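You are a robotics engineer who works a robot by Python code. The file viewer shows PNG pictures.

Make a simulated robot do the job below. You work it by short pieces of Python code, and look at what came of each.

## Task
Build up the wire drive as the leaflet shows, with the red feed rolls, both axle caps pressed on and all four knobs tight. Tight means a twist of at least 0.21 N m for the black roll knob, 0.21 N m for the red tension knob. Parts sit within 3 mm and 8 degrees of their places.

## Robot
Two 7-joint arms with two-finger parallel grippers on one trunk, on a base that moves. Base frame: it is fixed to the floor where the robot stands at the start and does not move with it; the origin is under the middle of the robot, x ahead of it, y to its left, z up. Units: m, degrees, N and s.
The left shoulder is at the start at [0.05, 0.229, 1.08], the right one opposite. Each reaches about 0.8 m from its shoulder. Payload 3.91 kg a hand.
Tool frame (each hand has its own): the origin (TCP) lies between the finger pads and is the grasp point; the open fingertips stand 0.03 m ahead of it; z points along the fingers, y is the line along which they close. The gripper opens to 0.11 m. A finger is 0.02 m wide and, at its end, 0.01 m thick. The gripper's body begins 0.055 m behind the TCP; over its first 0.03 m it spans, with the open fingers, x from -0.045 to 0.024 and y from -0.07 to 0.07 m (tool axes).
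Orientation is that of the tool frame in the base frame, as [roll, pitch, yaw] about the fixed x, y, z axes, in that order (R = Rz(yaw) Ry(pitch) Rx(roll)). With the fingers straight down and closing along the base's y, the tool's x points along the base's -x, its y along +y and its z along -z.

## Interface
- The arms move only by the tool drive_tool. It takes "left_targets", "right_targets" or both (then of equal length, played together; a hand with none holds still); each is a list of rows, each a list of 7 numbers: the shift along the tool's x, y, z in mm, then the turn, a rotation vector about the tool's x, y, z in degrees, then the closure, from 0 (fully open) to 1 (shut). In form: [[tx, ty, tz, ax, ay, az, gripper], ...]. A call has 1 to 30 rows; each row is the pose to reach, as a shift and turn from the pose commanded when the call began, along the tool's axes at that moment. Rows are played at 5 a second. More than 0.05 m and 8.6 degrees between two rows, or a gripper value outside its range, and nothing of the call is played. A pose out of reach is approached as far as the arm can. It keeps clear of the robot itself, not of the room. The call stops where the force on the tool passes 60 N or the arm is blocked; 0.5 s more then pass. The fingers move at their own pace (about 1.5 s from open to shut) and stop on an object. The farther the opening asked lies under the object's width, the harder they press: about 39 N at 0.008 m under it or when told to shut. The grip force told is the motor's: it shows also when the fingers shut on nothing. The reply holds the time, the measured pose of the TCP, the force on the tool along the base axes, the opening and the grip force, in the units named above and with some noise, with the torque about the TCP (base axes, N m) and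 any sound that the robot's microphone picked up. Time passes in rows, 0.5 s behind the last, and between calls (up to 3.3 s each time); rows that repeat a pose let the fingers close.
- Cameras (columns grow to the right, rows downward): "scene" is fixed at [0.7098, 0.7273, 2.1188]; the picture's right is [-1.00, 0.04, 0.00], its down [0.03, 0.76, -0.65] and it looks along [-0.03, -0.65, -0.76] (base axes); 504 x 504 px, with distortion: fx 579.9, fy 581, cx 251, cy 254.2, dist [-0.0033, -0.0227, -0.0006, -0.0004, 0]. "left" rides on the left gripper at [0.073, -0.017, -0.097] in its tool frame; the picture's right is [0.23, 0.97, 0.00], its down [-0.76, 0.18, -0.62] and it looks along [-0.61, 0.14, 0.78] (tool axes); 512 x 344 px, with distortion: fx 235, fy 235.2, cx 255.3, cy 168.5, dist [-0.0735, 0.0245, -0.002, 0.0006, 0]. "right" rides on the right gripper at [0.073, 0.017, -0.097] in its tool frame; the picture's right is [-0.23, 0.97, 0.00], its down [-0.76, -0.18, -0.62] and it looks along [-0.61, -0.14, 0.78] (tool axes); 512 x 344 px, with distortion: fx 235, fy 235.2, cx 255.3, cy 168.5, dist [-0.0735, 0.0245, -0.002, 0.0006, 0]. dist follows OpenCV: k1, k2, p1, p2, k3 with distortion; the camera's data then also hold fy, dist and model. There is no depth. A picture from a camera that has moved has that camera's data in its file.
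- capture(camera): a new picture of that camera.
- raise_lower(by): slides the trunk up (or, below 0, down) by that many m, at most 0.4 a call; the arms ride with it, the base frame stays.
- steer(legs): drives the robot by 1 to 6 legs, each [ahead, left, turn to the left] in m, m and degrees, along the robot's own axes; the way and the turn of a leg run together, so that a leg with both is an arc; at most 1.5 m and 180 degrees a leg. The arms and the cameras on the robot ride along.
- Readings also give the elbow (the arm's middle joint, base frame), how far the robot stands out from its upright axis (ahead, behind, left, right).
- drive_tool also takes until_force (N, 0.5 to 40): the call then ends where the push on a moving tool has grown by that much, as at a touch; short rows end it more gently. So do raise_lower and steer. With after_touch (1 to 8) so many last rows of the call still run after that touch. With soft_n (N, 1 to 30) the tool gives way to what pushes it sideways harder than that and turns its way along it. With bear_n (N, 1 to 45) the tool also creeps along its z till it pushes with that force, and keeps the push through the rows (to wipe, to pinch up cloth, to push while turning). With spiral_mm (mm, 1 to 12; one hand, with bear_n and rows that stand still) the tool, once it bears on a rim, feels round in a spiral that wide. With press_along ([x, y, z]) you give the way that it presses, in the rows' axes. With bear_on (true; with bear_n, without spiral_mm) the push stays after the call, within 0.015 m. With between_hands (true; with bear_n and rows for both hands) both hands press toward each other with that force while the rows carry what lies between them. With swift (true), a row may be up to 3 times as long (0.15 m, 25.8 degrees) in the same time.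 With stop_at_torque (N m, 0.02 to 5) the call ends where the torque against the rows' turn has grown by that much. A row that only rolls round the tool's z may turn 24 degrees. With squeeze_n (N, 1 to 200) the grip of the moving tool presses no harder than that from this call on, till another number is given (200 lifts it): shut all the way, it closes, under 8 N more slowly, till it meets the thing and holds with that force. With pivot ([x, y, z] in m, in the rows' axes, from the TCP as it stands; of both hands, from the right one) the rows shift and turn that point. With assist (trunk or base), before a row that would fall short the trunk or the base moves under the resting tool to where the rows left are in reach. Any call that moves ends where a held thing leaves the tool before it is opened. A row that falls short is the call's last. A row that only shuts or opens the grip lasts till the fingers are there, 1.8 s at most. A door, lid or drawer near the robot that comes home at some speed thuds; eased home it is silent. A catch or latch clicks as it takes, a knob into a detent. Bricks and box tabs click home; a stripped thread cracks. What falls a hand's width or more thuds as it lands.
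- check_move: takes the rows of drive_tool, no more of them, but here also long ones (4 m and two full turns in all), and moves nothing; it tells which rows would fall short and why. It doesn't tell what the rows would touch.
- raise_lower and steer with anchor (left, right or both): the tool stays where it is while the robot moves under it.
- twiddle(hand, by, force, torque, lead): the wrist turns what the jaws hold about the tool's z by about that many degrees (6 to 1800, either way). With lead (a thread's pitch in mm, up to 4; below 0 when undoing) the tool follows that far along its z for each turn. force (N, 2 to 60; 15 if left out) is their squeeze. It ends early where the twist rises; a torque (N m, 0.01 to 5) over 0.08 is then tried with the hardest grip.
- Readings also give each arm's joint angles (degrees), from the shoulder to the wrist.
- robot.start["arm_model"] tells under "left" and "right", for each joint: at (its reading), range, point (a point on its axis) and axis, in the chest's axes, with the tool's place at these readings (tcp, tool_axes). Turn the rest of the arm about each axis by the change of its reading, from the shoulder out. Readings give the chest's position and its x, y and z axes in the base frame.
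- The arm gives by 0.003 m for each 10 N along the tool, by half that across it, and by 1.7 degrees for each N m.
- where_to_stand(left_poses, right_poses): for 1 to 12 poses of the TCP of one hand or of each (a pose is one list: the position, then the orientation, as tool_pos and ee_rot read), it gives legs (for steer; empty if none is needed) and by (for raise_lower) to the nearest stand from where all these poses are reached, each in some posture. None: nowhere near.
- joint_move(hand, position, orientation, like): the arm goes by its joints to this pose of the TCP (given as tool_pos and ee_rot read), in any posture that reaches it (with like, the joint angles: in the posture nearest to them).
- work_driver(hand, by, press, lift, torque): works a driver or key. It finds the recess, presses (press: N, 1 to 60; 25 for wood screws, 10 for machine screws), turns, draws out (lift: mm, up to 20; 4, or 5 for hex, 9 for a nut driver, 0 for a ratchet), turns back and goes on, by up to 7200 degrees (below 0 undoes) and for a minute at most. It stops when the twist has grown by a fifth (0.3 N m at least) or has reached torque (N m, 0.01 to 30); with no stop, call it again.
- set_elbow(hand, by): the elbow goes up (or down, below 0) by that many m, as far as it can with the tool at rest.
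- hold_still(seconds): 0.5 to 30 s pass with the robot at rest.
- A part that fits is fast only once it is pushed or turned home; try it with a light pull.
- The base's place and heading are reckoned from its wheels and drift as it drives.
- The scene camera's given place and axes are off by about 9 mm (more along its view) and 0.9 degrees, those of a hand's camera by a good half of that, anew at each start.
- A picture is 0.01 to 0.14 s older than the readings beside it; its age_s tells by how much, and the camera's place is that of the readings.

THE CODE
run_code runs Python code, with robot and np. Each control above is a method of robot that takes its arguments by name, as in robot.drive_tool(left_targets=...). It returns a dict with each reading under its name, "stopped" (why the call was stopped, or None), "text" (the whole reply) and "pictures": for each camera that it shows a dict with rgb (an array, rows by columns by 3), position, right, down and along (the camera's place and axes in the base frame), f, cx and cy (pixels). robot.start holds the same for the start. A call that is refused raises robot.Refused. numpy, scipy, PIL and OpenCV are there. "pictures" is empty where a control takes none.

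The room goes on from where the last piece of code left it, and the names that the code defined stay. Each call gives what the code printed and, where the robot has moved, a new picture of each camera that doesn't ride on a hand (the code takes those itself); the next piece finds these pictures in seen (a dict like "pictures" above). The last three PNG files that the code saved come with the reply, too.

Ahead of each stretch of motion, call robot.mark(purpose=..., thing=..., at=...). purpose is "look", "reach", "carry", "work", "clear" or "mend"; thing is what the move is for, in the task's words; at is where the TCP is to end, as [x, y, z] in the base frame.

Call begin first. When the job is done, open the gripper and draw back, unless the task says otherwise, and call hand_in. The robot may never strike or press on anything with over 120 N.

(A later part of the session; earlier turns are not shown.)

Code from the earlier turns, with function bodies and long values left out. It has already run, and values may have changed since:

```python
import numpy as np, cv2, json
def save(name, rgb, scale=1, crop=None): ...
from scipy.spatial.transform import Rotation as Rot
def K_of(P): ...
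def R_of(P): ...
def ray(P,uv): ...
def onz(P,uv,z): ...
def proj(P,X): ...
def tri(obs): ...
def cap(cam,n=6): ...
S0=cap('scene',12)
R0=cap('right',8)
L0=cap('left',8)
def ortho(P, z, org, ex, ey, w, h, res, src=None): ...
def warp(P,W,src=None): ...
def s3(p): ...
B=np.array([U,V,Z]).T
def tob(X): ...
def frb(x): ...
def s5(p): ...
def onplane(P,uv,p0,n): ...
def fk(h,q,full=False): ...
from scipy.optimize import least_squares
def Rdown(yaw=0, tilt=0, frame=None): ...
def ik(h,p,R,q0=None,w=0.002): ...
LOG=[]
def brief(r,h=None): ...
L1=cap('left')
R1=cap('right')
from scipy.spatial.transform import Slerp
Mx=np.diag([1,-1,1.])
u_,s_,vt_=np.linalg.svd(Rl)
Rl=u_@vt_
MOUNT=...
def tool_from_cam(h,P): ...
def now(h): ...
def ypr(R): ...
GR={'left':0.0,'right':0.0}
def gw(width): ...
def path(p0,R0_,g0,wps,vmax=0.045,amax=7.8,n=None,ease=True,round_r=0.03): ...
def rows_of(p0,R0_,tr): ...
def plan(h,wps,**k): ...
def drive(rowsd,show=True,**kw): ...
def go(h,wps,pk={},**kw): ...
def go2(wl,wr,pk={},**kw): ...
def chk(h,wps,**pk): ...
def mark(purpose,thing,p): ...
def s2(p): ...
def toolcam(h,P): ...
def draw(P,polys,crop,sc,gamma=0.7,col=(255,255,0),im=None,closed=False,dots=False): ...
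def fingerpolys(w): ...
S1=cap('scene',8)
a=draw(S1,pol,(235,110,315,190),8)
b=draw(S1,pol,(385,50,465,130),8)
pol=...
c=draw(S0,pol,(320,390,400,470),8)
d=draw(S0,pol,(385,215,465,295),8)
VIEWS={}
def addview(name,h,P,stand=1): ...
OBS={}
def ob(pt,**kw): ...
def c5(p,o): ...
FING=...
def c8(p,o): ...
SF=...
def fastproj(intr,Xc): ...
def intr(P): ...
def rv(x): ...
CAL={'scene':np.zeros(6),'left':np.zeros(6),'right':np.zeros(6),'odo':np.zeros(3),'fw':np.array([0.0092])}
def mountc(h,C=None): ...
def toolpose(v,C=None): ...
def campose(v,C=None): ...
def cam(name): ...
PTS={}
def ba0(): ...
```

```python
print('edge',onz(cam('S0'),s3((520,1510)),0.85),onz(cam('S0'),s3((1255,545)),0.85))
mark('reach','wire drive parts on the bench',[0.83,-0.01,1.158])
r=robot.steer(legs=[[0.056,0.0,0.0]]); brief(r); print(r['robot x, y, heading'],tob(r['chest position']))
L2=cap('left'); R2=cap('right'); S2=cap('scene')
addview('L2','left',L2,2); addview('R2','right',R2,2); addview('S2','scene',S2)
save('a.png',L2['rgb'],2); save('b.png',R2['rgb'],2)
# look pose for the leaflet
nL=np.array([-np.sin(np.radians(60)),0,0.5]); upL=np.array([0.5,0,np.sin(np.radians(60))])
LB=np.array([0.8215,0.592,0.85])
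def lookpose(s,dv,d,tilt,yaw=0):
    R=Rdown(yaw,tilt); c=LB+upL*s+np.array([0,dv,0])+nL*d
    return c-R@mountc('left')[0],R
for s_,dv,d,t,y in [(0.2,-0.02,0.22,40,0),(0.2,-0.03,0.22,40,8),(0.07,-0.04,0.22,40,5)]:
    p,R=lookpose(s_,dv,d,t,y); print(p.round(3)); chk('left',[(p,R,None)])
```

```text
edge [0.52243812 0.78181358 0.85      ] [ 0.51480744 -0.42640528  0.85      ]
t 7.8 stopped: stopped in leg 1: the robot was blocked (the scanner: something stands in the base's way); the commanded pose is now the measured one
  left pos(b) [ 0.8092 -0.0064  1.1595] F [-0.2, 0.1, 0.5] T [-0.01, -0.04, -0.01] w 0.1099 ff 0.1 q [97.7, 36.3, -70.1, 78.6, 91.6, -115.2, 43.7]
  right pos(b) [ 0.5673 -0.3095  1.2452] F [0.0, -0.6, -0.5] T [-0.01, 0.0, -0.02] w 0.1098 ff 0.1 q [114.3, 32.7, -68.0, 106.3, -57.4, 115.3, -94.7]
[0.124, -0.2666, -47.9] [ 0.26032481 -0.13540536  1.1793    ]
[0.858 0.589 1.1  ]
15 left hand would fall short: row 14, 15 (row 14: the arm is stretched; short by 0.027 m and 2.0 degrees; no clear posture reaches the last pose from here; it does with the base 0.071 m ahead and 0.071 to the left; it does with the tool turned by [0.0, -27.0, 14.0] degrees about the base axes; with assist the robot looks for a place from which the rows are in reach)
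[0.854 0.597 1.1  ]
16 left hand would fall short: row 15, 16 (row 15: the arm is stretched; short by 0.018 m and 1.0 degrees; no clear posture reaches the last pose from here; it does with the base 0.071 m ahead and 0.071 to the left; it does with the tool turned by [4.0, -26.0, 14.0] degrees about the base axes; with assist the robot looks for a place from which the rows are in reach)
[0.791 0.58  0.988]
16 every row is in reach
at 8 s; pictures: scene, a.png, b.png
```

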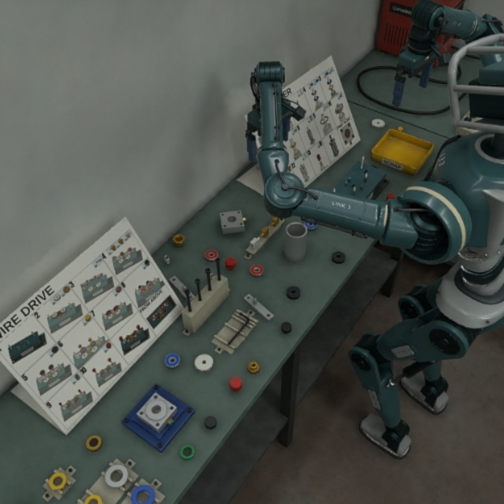

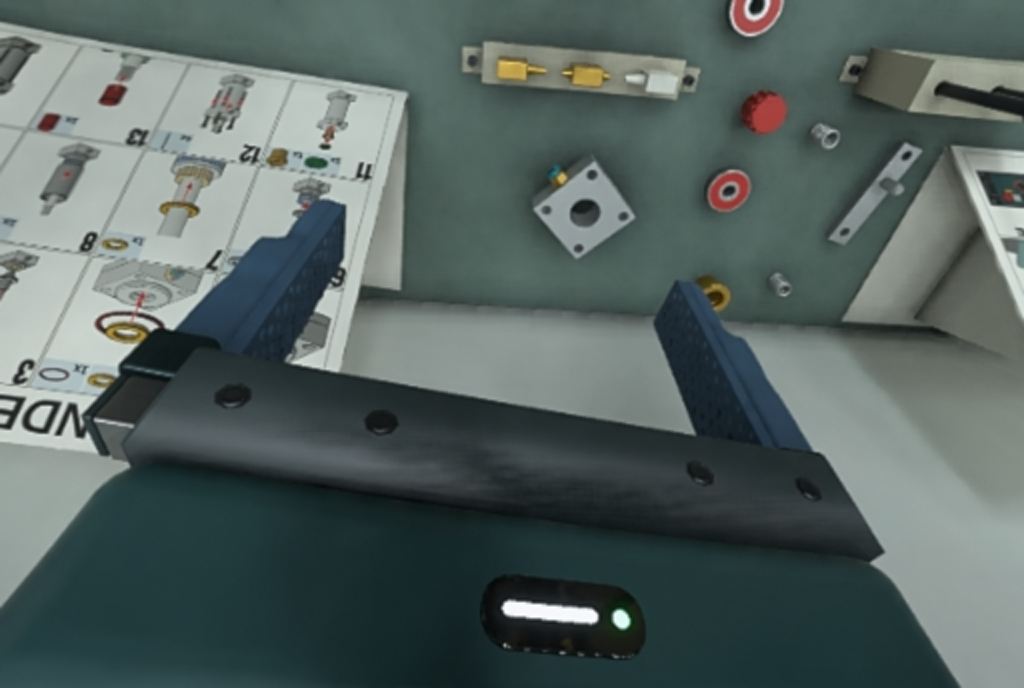

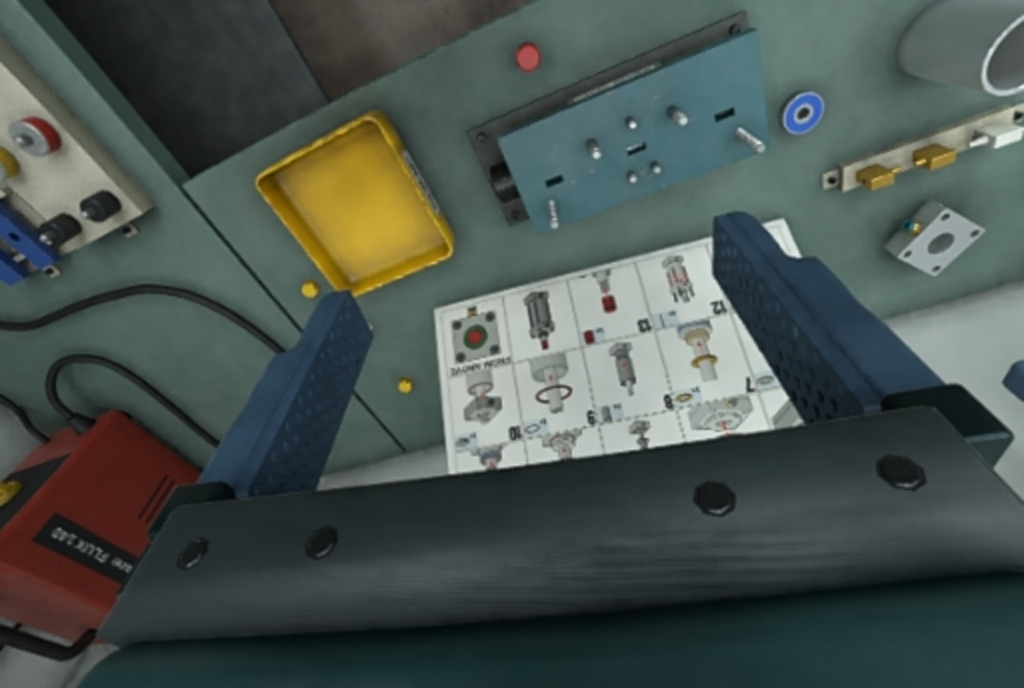

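```python
MASK={}
def polymask(polys):
    m=np.zeros((344,512),np.uint8)
    for p in polys: cv2.fillPoly(m,[(np.array(p)/2).astype(np.int32)],1)
    return m>0
MASK['left']=polymask([[(0,600),(118,470),(80,415),(150,326),(175,326),(255,235),(285,235),(310,196),(350,200),(348,265),(292,358),(560,405),(694,428),(650,322),(672,277),(698,280),(745,335),(815,447),(830,452),(890,552),(962,688),(0,688)]])
def simview(h,p,R,polys):
    pm,Rm=mountc(h); Q=dict(L0); Q['position']=p+R@pm; Q['right'],Q['down'],Q['along']=(R@Rm).T
    im=np.zeros((344,512,3),np.uint8)+200
    for pl in polys:
        pl=np.concatenate([np.linspace(pl[i],pl[i+1],10) for i in range(len(pl)-1)])
        cv2.polylines(im,[proj(Q,pl).astype(np.int32)],False,(255,0,0),1)
    im[MASK[h]]//=3
    return im
def Lp(s,dv): return LB+upL*s+np.array([0,dv,0])
grid=[np.array([Lp(s,-0.21),Lp(s,0.21)]) for s in (0,0.092,0.177,0.262,0.297)]+[np.array([Lp(0,dv),Lp(0.297,dv)]) for dv in (-0.21,-0.1,0,0.1,0.21)]
ims=[]
for s_,dv,d,t,y in [(0.14,-0.04,0.21,55,0),(0.16,-0.05,0.2,50,0),(0.17,-0.06,0.19,50,5),(0.06,-0.06,0.19,35,0),(0.075,-0.07,0.2,35,0),(0.07,-0.08,0.2,35,0)]:
    p,R=lookpose(s_,dv,d,t,y); print(p.round(3),'tip clearance',((p+R@[-0.01,0,0.03]-LB)@nL).round(3)); chk('left',[(p,R,None)]); ims.append(simview('left',p,R,grid))
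save('a.png',np.vstack([np.hstack(ims[:3]),np.hstack(ims[3:])]))
```

```text
[0.841 0.569 1.077] tip clearance 0.066
15 every row is in reach
[0.859 0.559 1.078] tip clearance 0.05
15 every row is in reach
[0.871 0.561 1.082] tip clearance 0.042
15 every row is in reach
[0.81  0.549 0.953] tip clearance 0.03
15 every row is in reach
[0.809 0.539 0.971] tip clearance 0.04
15 every row is in reach
[0.807 0.529 0.967] tip clearance 0.04
15 every row is in reach
at 8 s; pictures: scene, a.png
```

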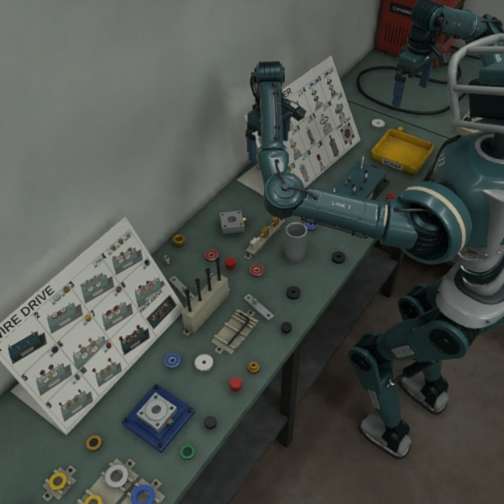

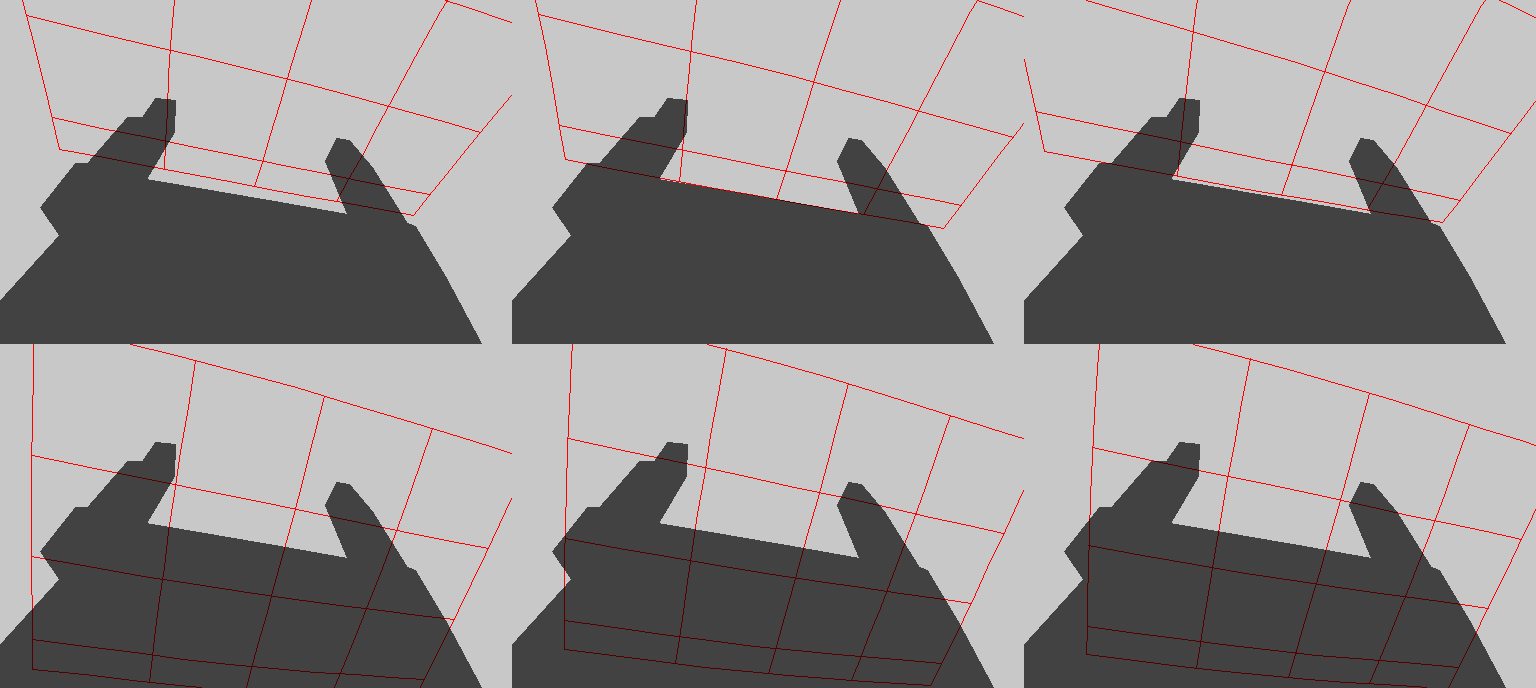

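```python
p,R=lookpose(0.172,-0.04,0.197,52,2); print(p.round(3),((p+R@[-0.01,0,0.03]-LB)@nL).round(3))
wps=[(np.array([0.80,0.36,1.14]),Rdown(-2,35),None),(p,R,None)]
t=chk('left',wps)
if 'every row' in t:
    mark('look','wire drive leaflet',p)
    r=go('left',wps)
    L3=cap('left',16); addview('L3','left',L3,2)
    def leafimg(v,s0,s1,dv0=0.215,dv1=-0.215,res=0.0003):
        ss=np.arange(s1,s0,-res); dd=np.arange(dv0,dv1,-res); D,S_=np.meshgrid(dd,ss)
        W=LB+S_[...,None]*upL+D[...,None]*np.array([0,1,0])
        return np.clip(warp(cam(v),W,VIEWS[v]['P']['rgbf'].astype(np.float32)),0,255).astype(np.uint8)
    save('a.png',L3['rgb'][::-1,::-1].copy(),3); save('b.png',leafimg('L3',0.07,0.32))
```

```text
[0.867 0.574 1.092] 0.05
15 every row is in reach
t 11.4 rows 15 stopped: None
  > left joints allow a turn about the tool's z of: [120.0, -220.0]
  > stops so far: 1
   left [0.8665 0.5749 1.0911] [ 2.09 51.98 -0.25] F [-0.6 -0.1  0.2] T [ 0.01 -0.01 -0.01] w 0.1099 ff 0.0 q [ 90.  70. -70.  14. 111. -60. -54.]
at 11 s; pictures: scene, a.png, b.png
```

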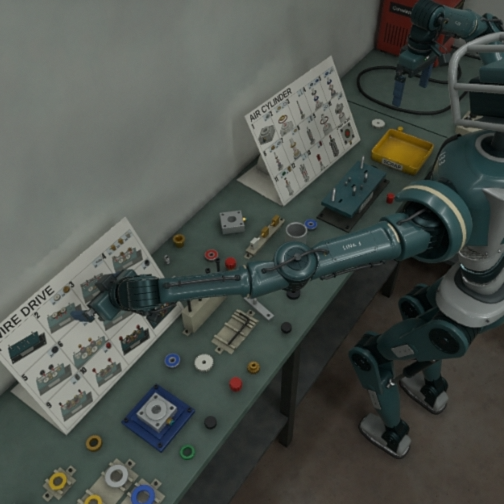

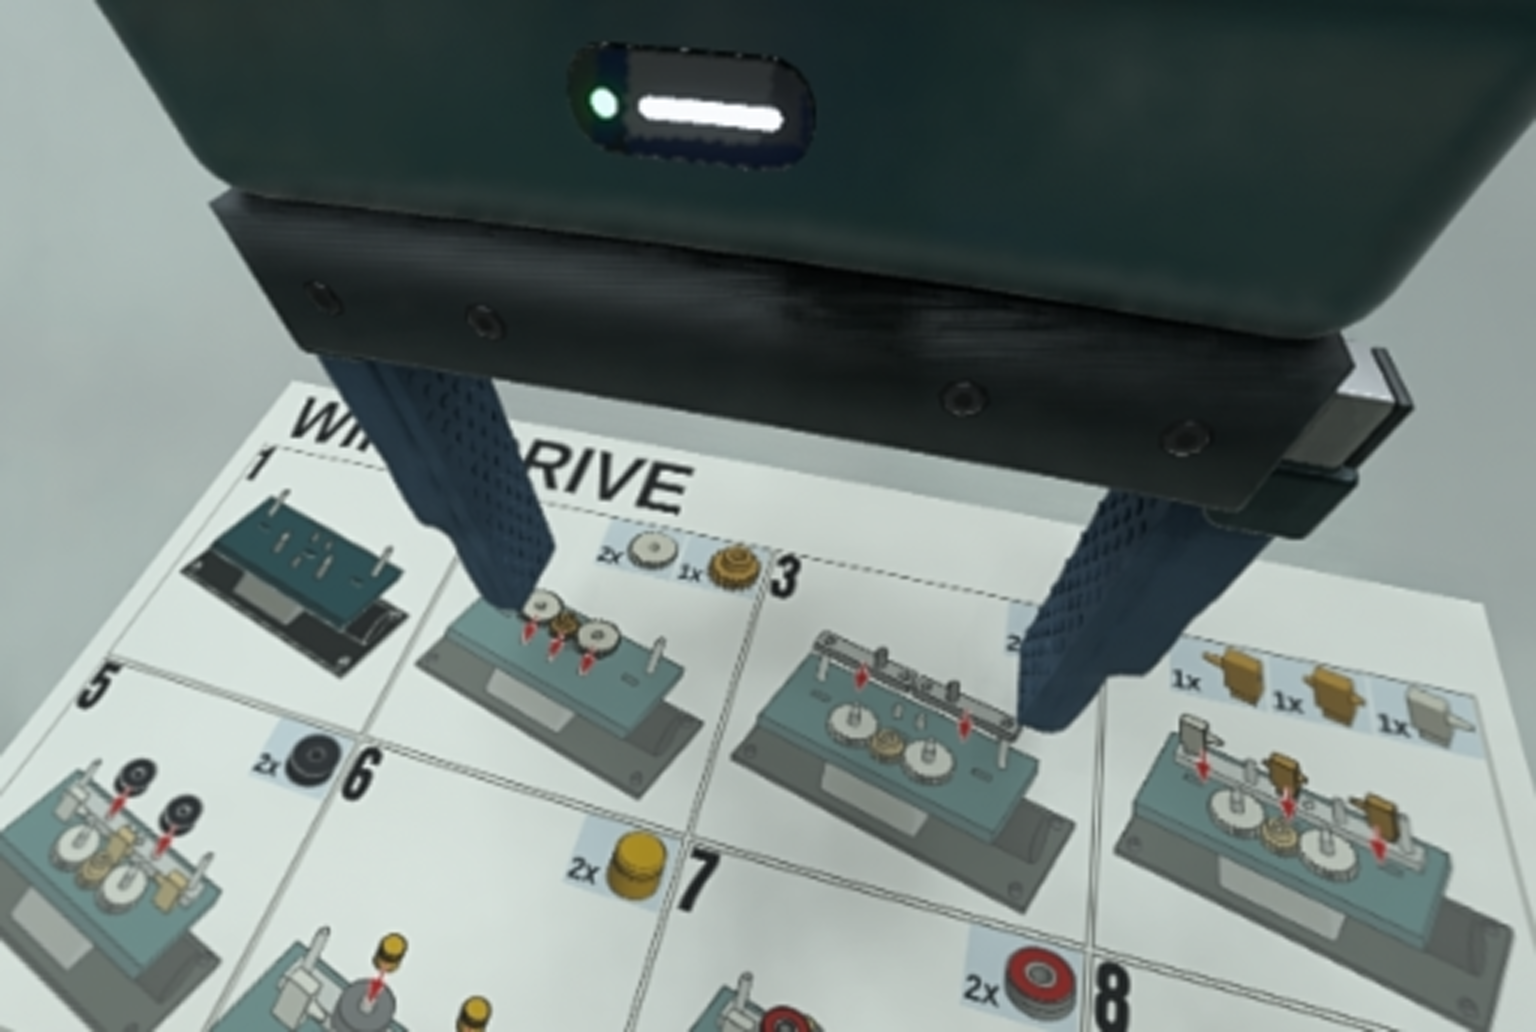

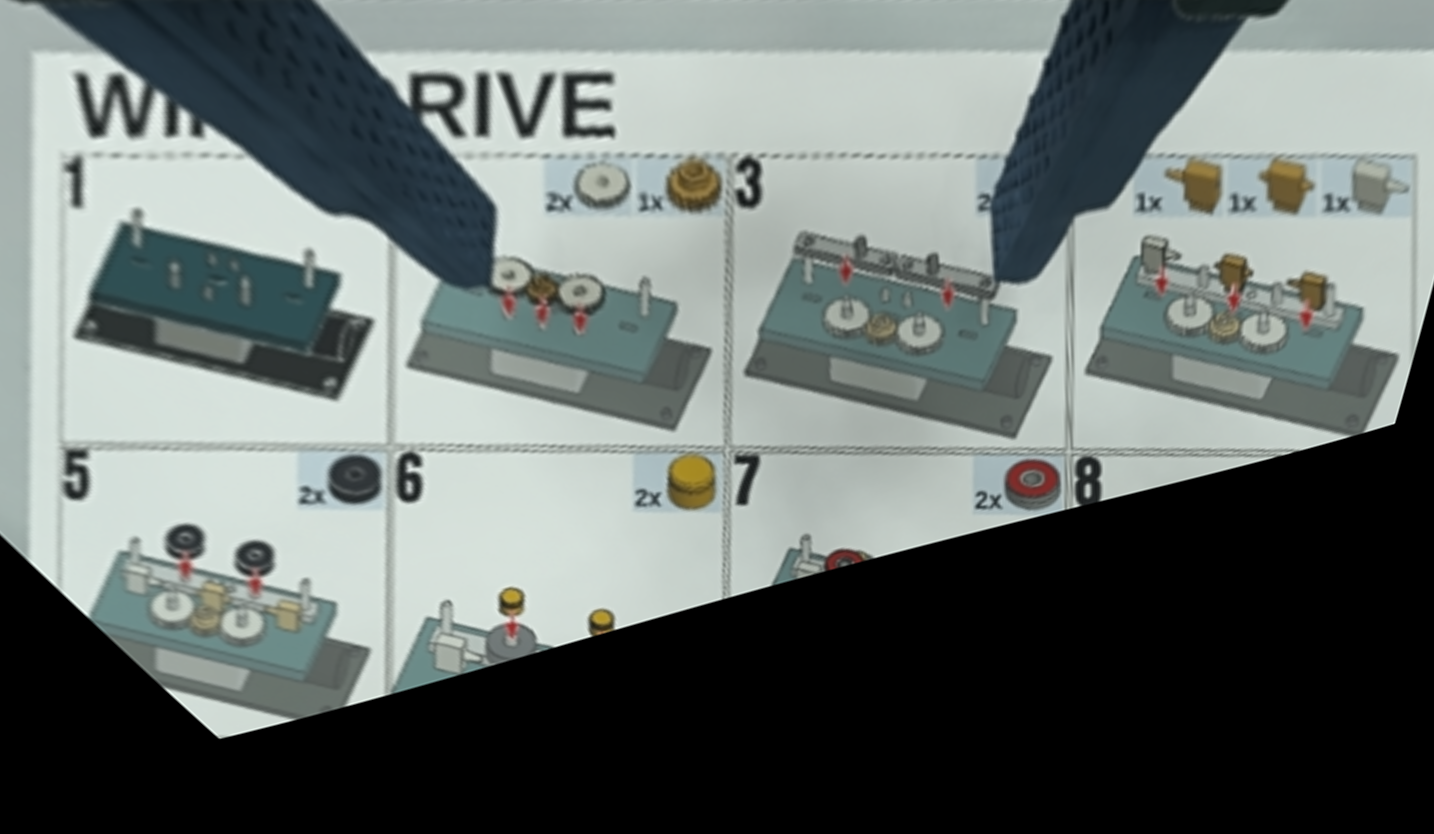

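```python
p,R=lookpose(0.083,-0.06,0.205,37,0); print(p.round(3),((p+R@[-0.01,0,0.03]-LB)@nL).round(3))
wps=[(p,R,None)]
t=chk('left',wps)
if 'every row' in t:
    mark('look','wire drive leaflet',p)
    r=go('left',wps)
    L4=cap('left',16); addview('L4','left',L4,2)
    save('a.png',L4['rgb'][::-1,::-1].copy(),3); save('b.png',leafimg('L4',-0.01,0.2))
```

```text
[0.81  0.549 0.985] 0.046
5 every row is in reach
t 13.0 rows 5 stopped: None
  > left joints allow a turn about the tool's z of: [130.0, -210.0]
  > stops so far: 1
   left [0.8099 0.5482 0.9853] [ 0.11 37.25 -0.04] F [-0.1  0.7  0.4] T [ 0.01 -0.01  0.01] w 0.1099 ff 0.0 q [ 68.  85. -75.  44. 117. -53. -40.]
at 13 s; pictures: scene, a.png, b.png
```

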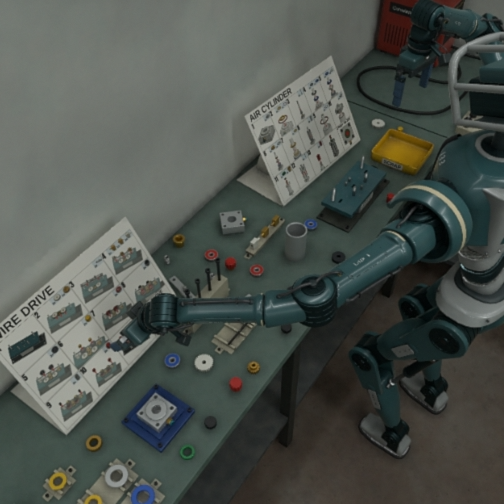

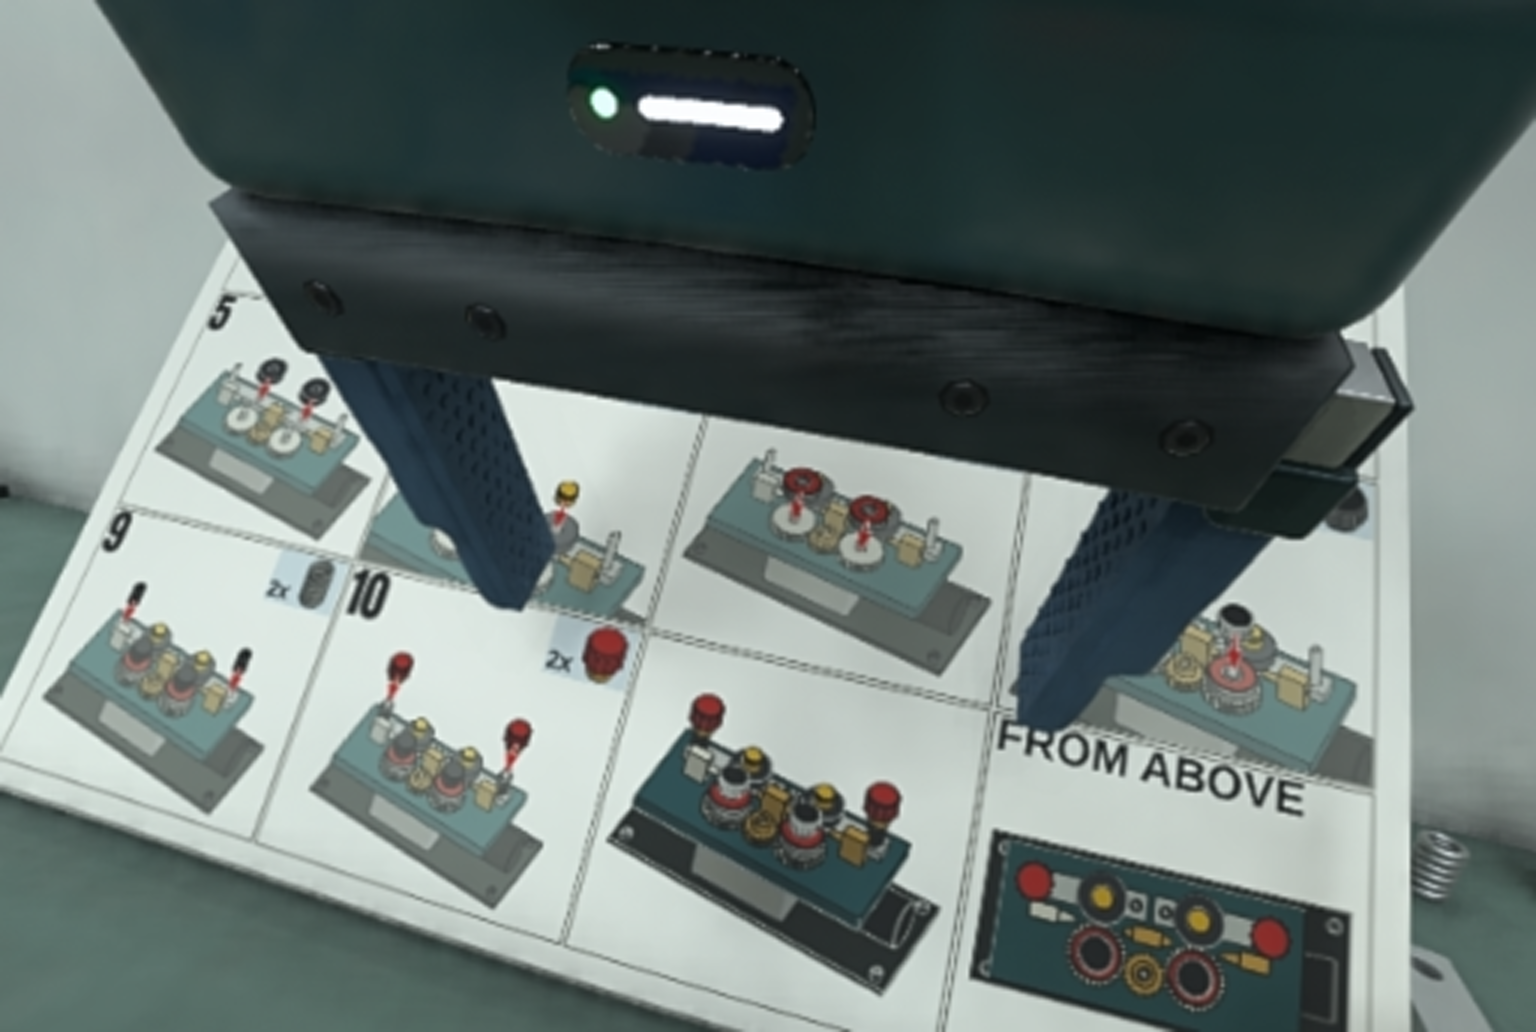

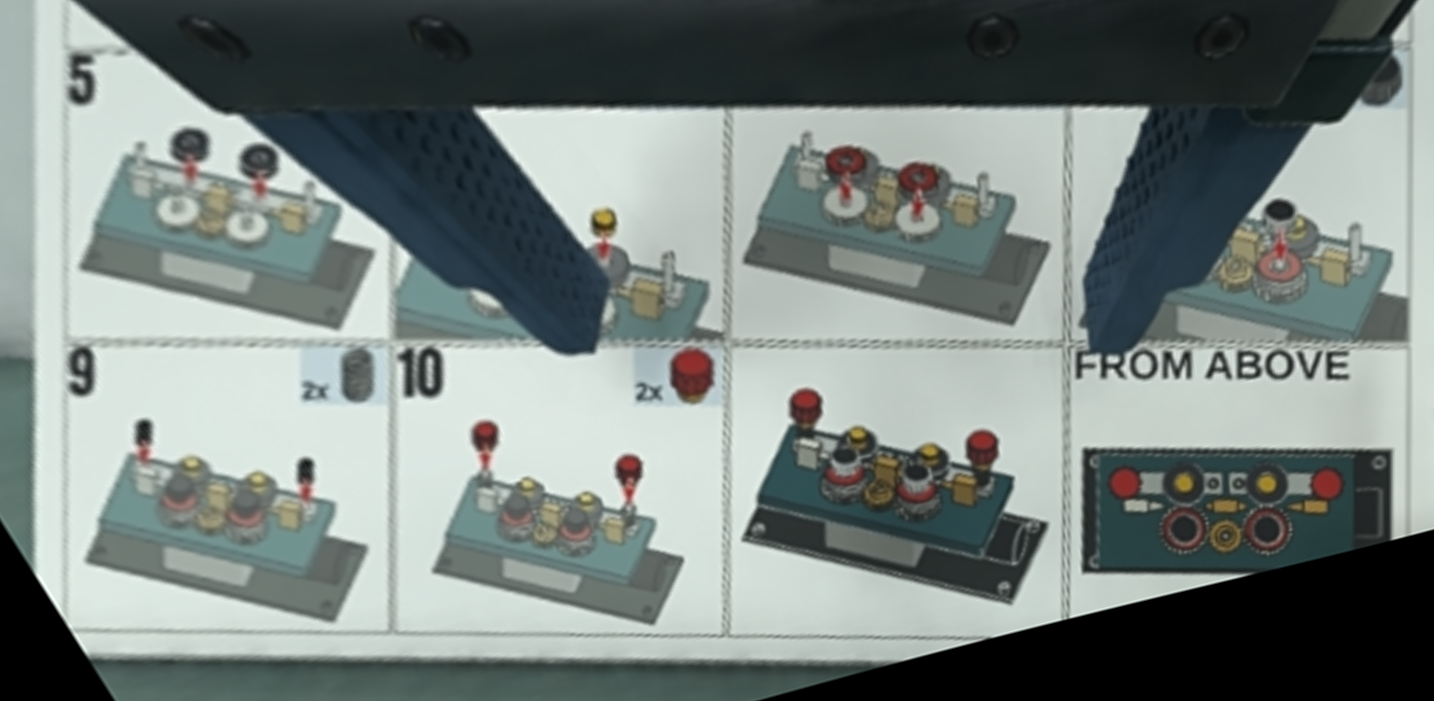

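```python
def sharp(im,s=2.5,a=1.0):
    f=im.astype(np.float32); return np.clip(f+a*(f-cv2.GaussianBlur(f,(0,0),s)),0,255).astype(np.uint8)
save('a.png',sharp(leafimg('L4',0.02,0.075,-0.105,-0.21,res=0.00007),8))
save('b.png',sharp(leafimg('L4',0.015,0.09,-0.003,-0.108,res=0.00007),8))
save('c.png',sharp(leafimg('L3',0.19,0.28,-0.003,-0.215,res=0.00014),4))
```

```text
at 13 s; pictures: a.png, b.png, c.png
```

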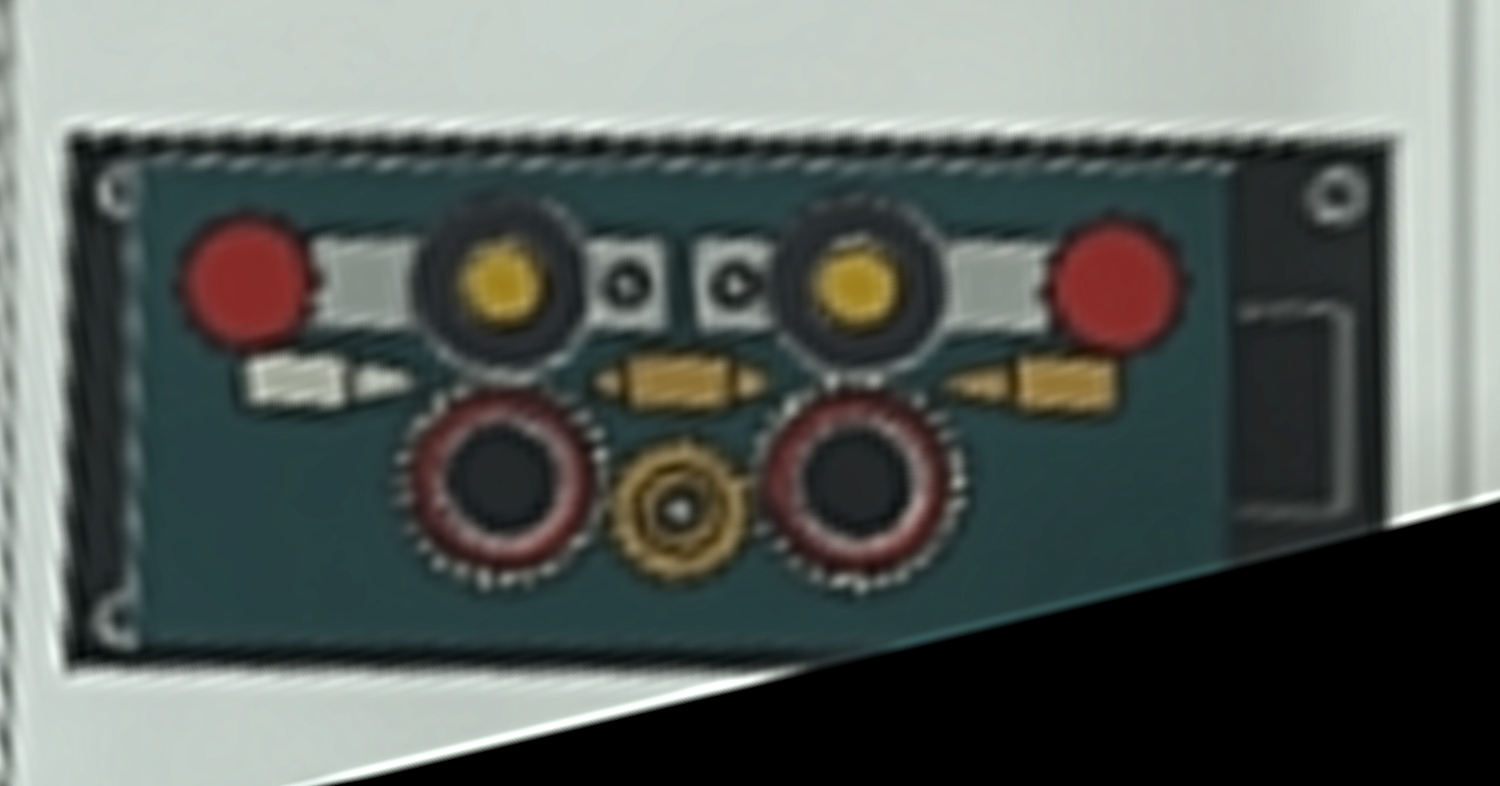

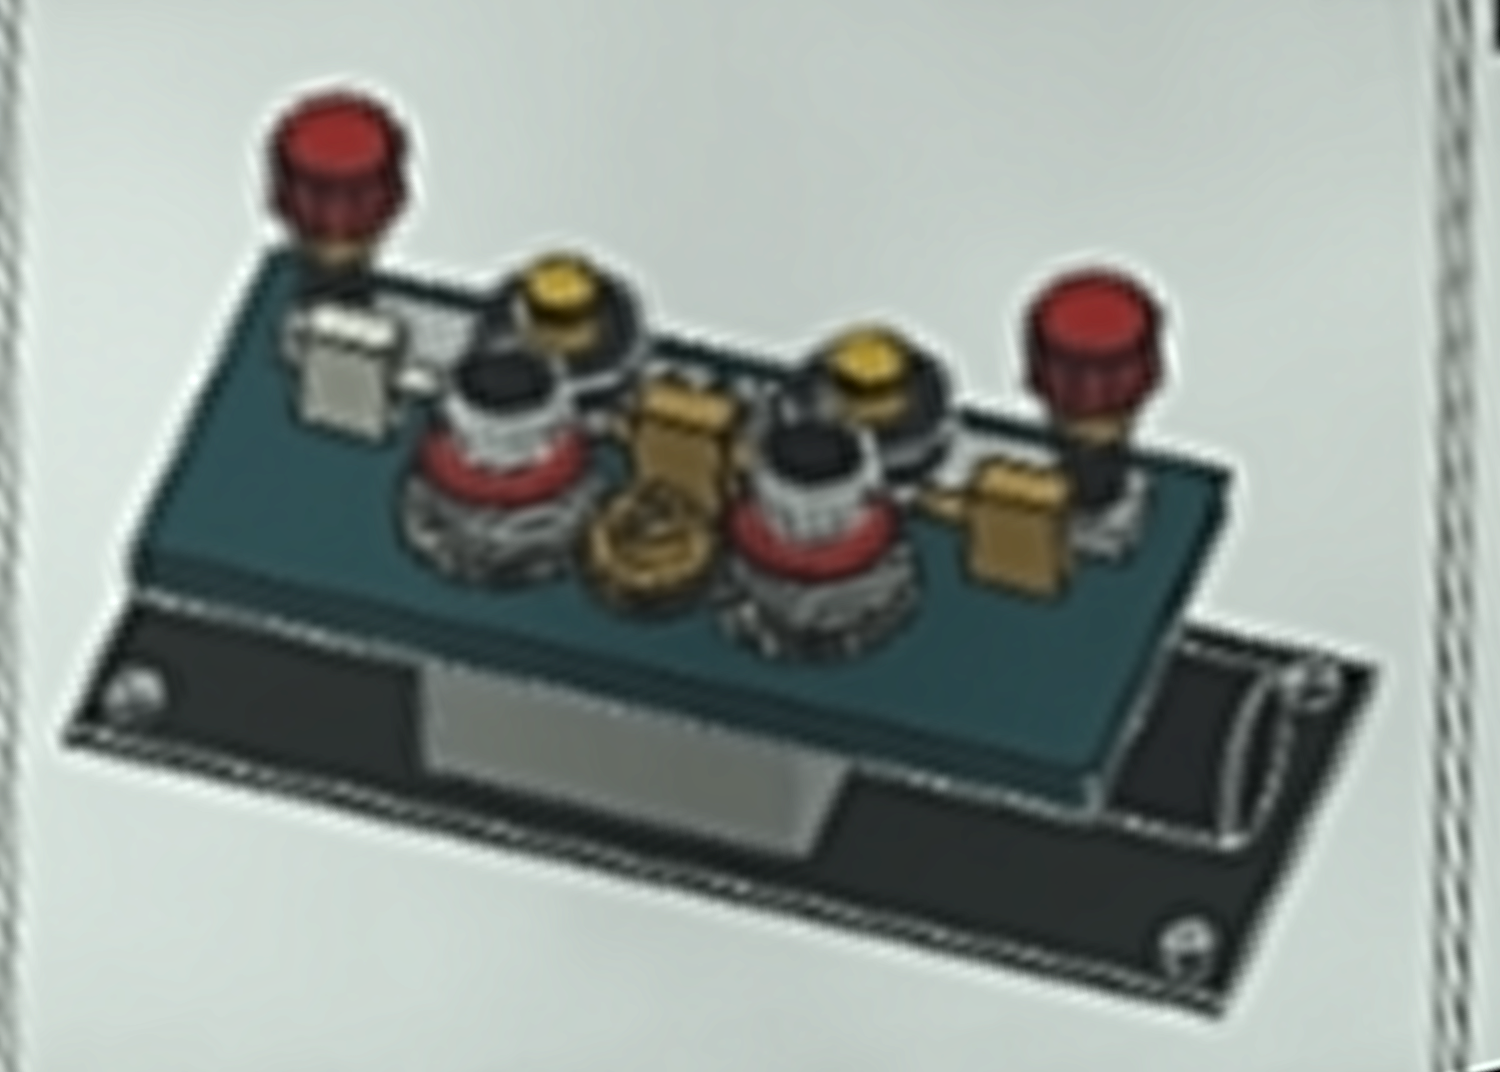

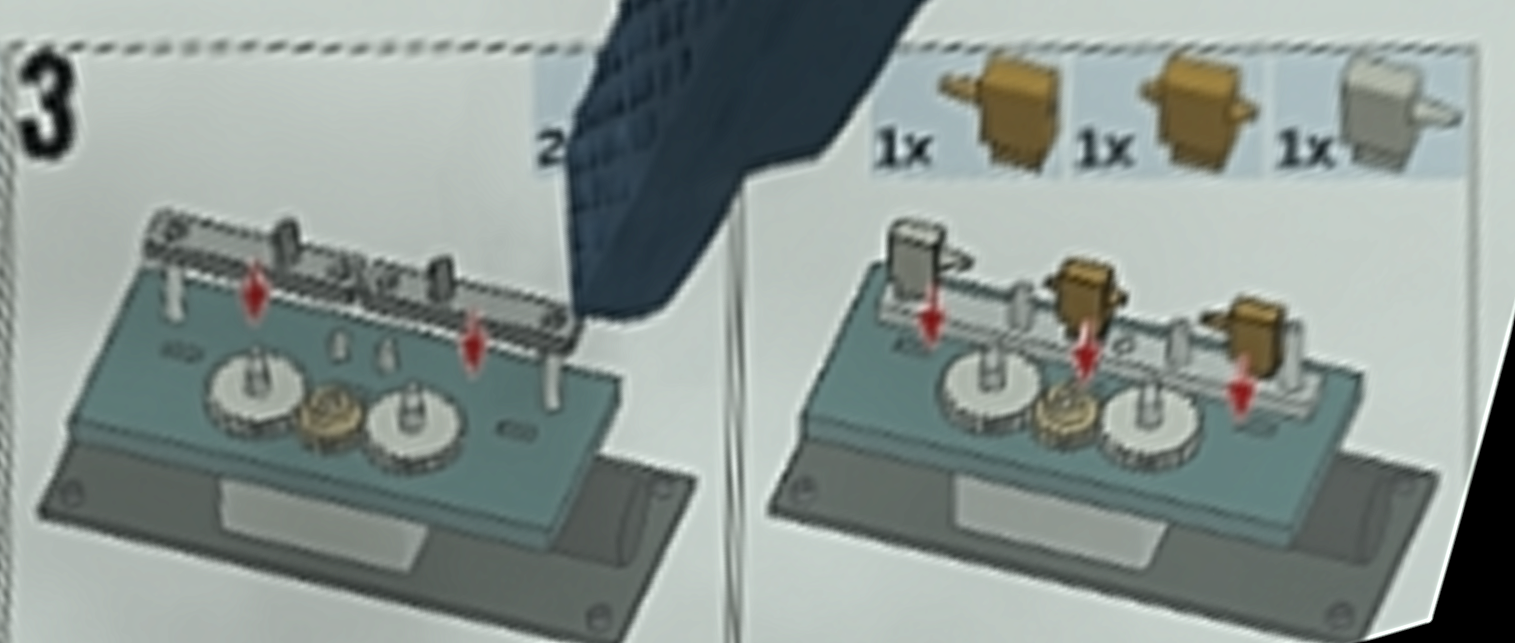

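```python
def crop(v,c,sc,gamma=0.8,grid=10):
    P=VIEWS[v]['P'] if isinstance(v,str) else v
    x0,y0,x1,y1=c
    im=np.clip((P['rgbf'][y0:y1,x0:x1]/255)**gamma*255,0,255).astype(np.uint8)
    im=cv2.resize(im,None,fx=sc,fy=sc,interpolation=cv2.INTER_CUBIC)
    if grid:
        for x in range((x0//grid+1)*grid,x1,grid):
            X=int((x-x0+.5)*sc); cv2.line(im,(X,0),(X,8),(255,255,0),1); cv2.putText(im,str(x),(X-14,22),0,0.42,(255,255,0),1,cv2.LINE_AA)
        for y in range((y0//grid+1)*grid,y1,grid):
            Y=int((y-y0+.5)*sc); cv2.line(im,(0,Y),(8,Y),(255,255,0),1); cv2.putText(im,str(y),(10,Y+4),0,0.42,(255,255,0),1,cv2.LINE_AA)
    return im
save('a.png',crop('R2',(230,0,400,125),9)); save('b.png',crop('R1',(230,20,400,145),9)); save('c.png',crop('S0',(310,150,400,235),14))
```

```text
at 13 s; pictures: a.png, b.png, c.png
```

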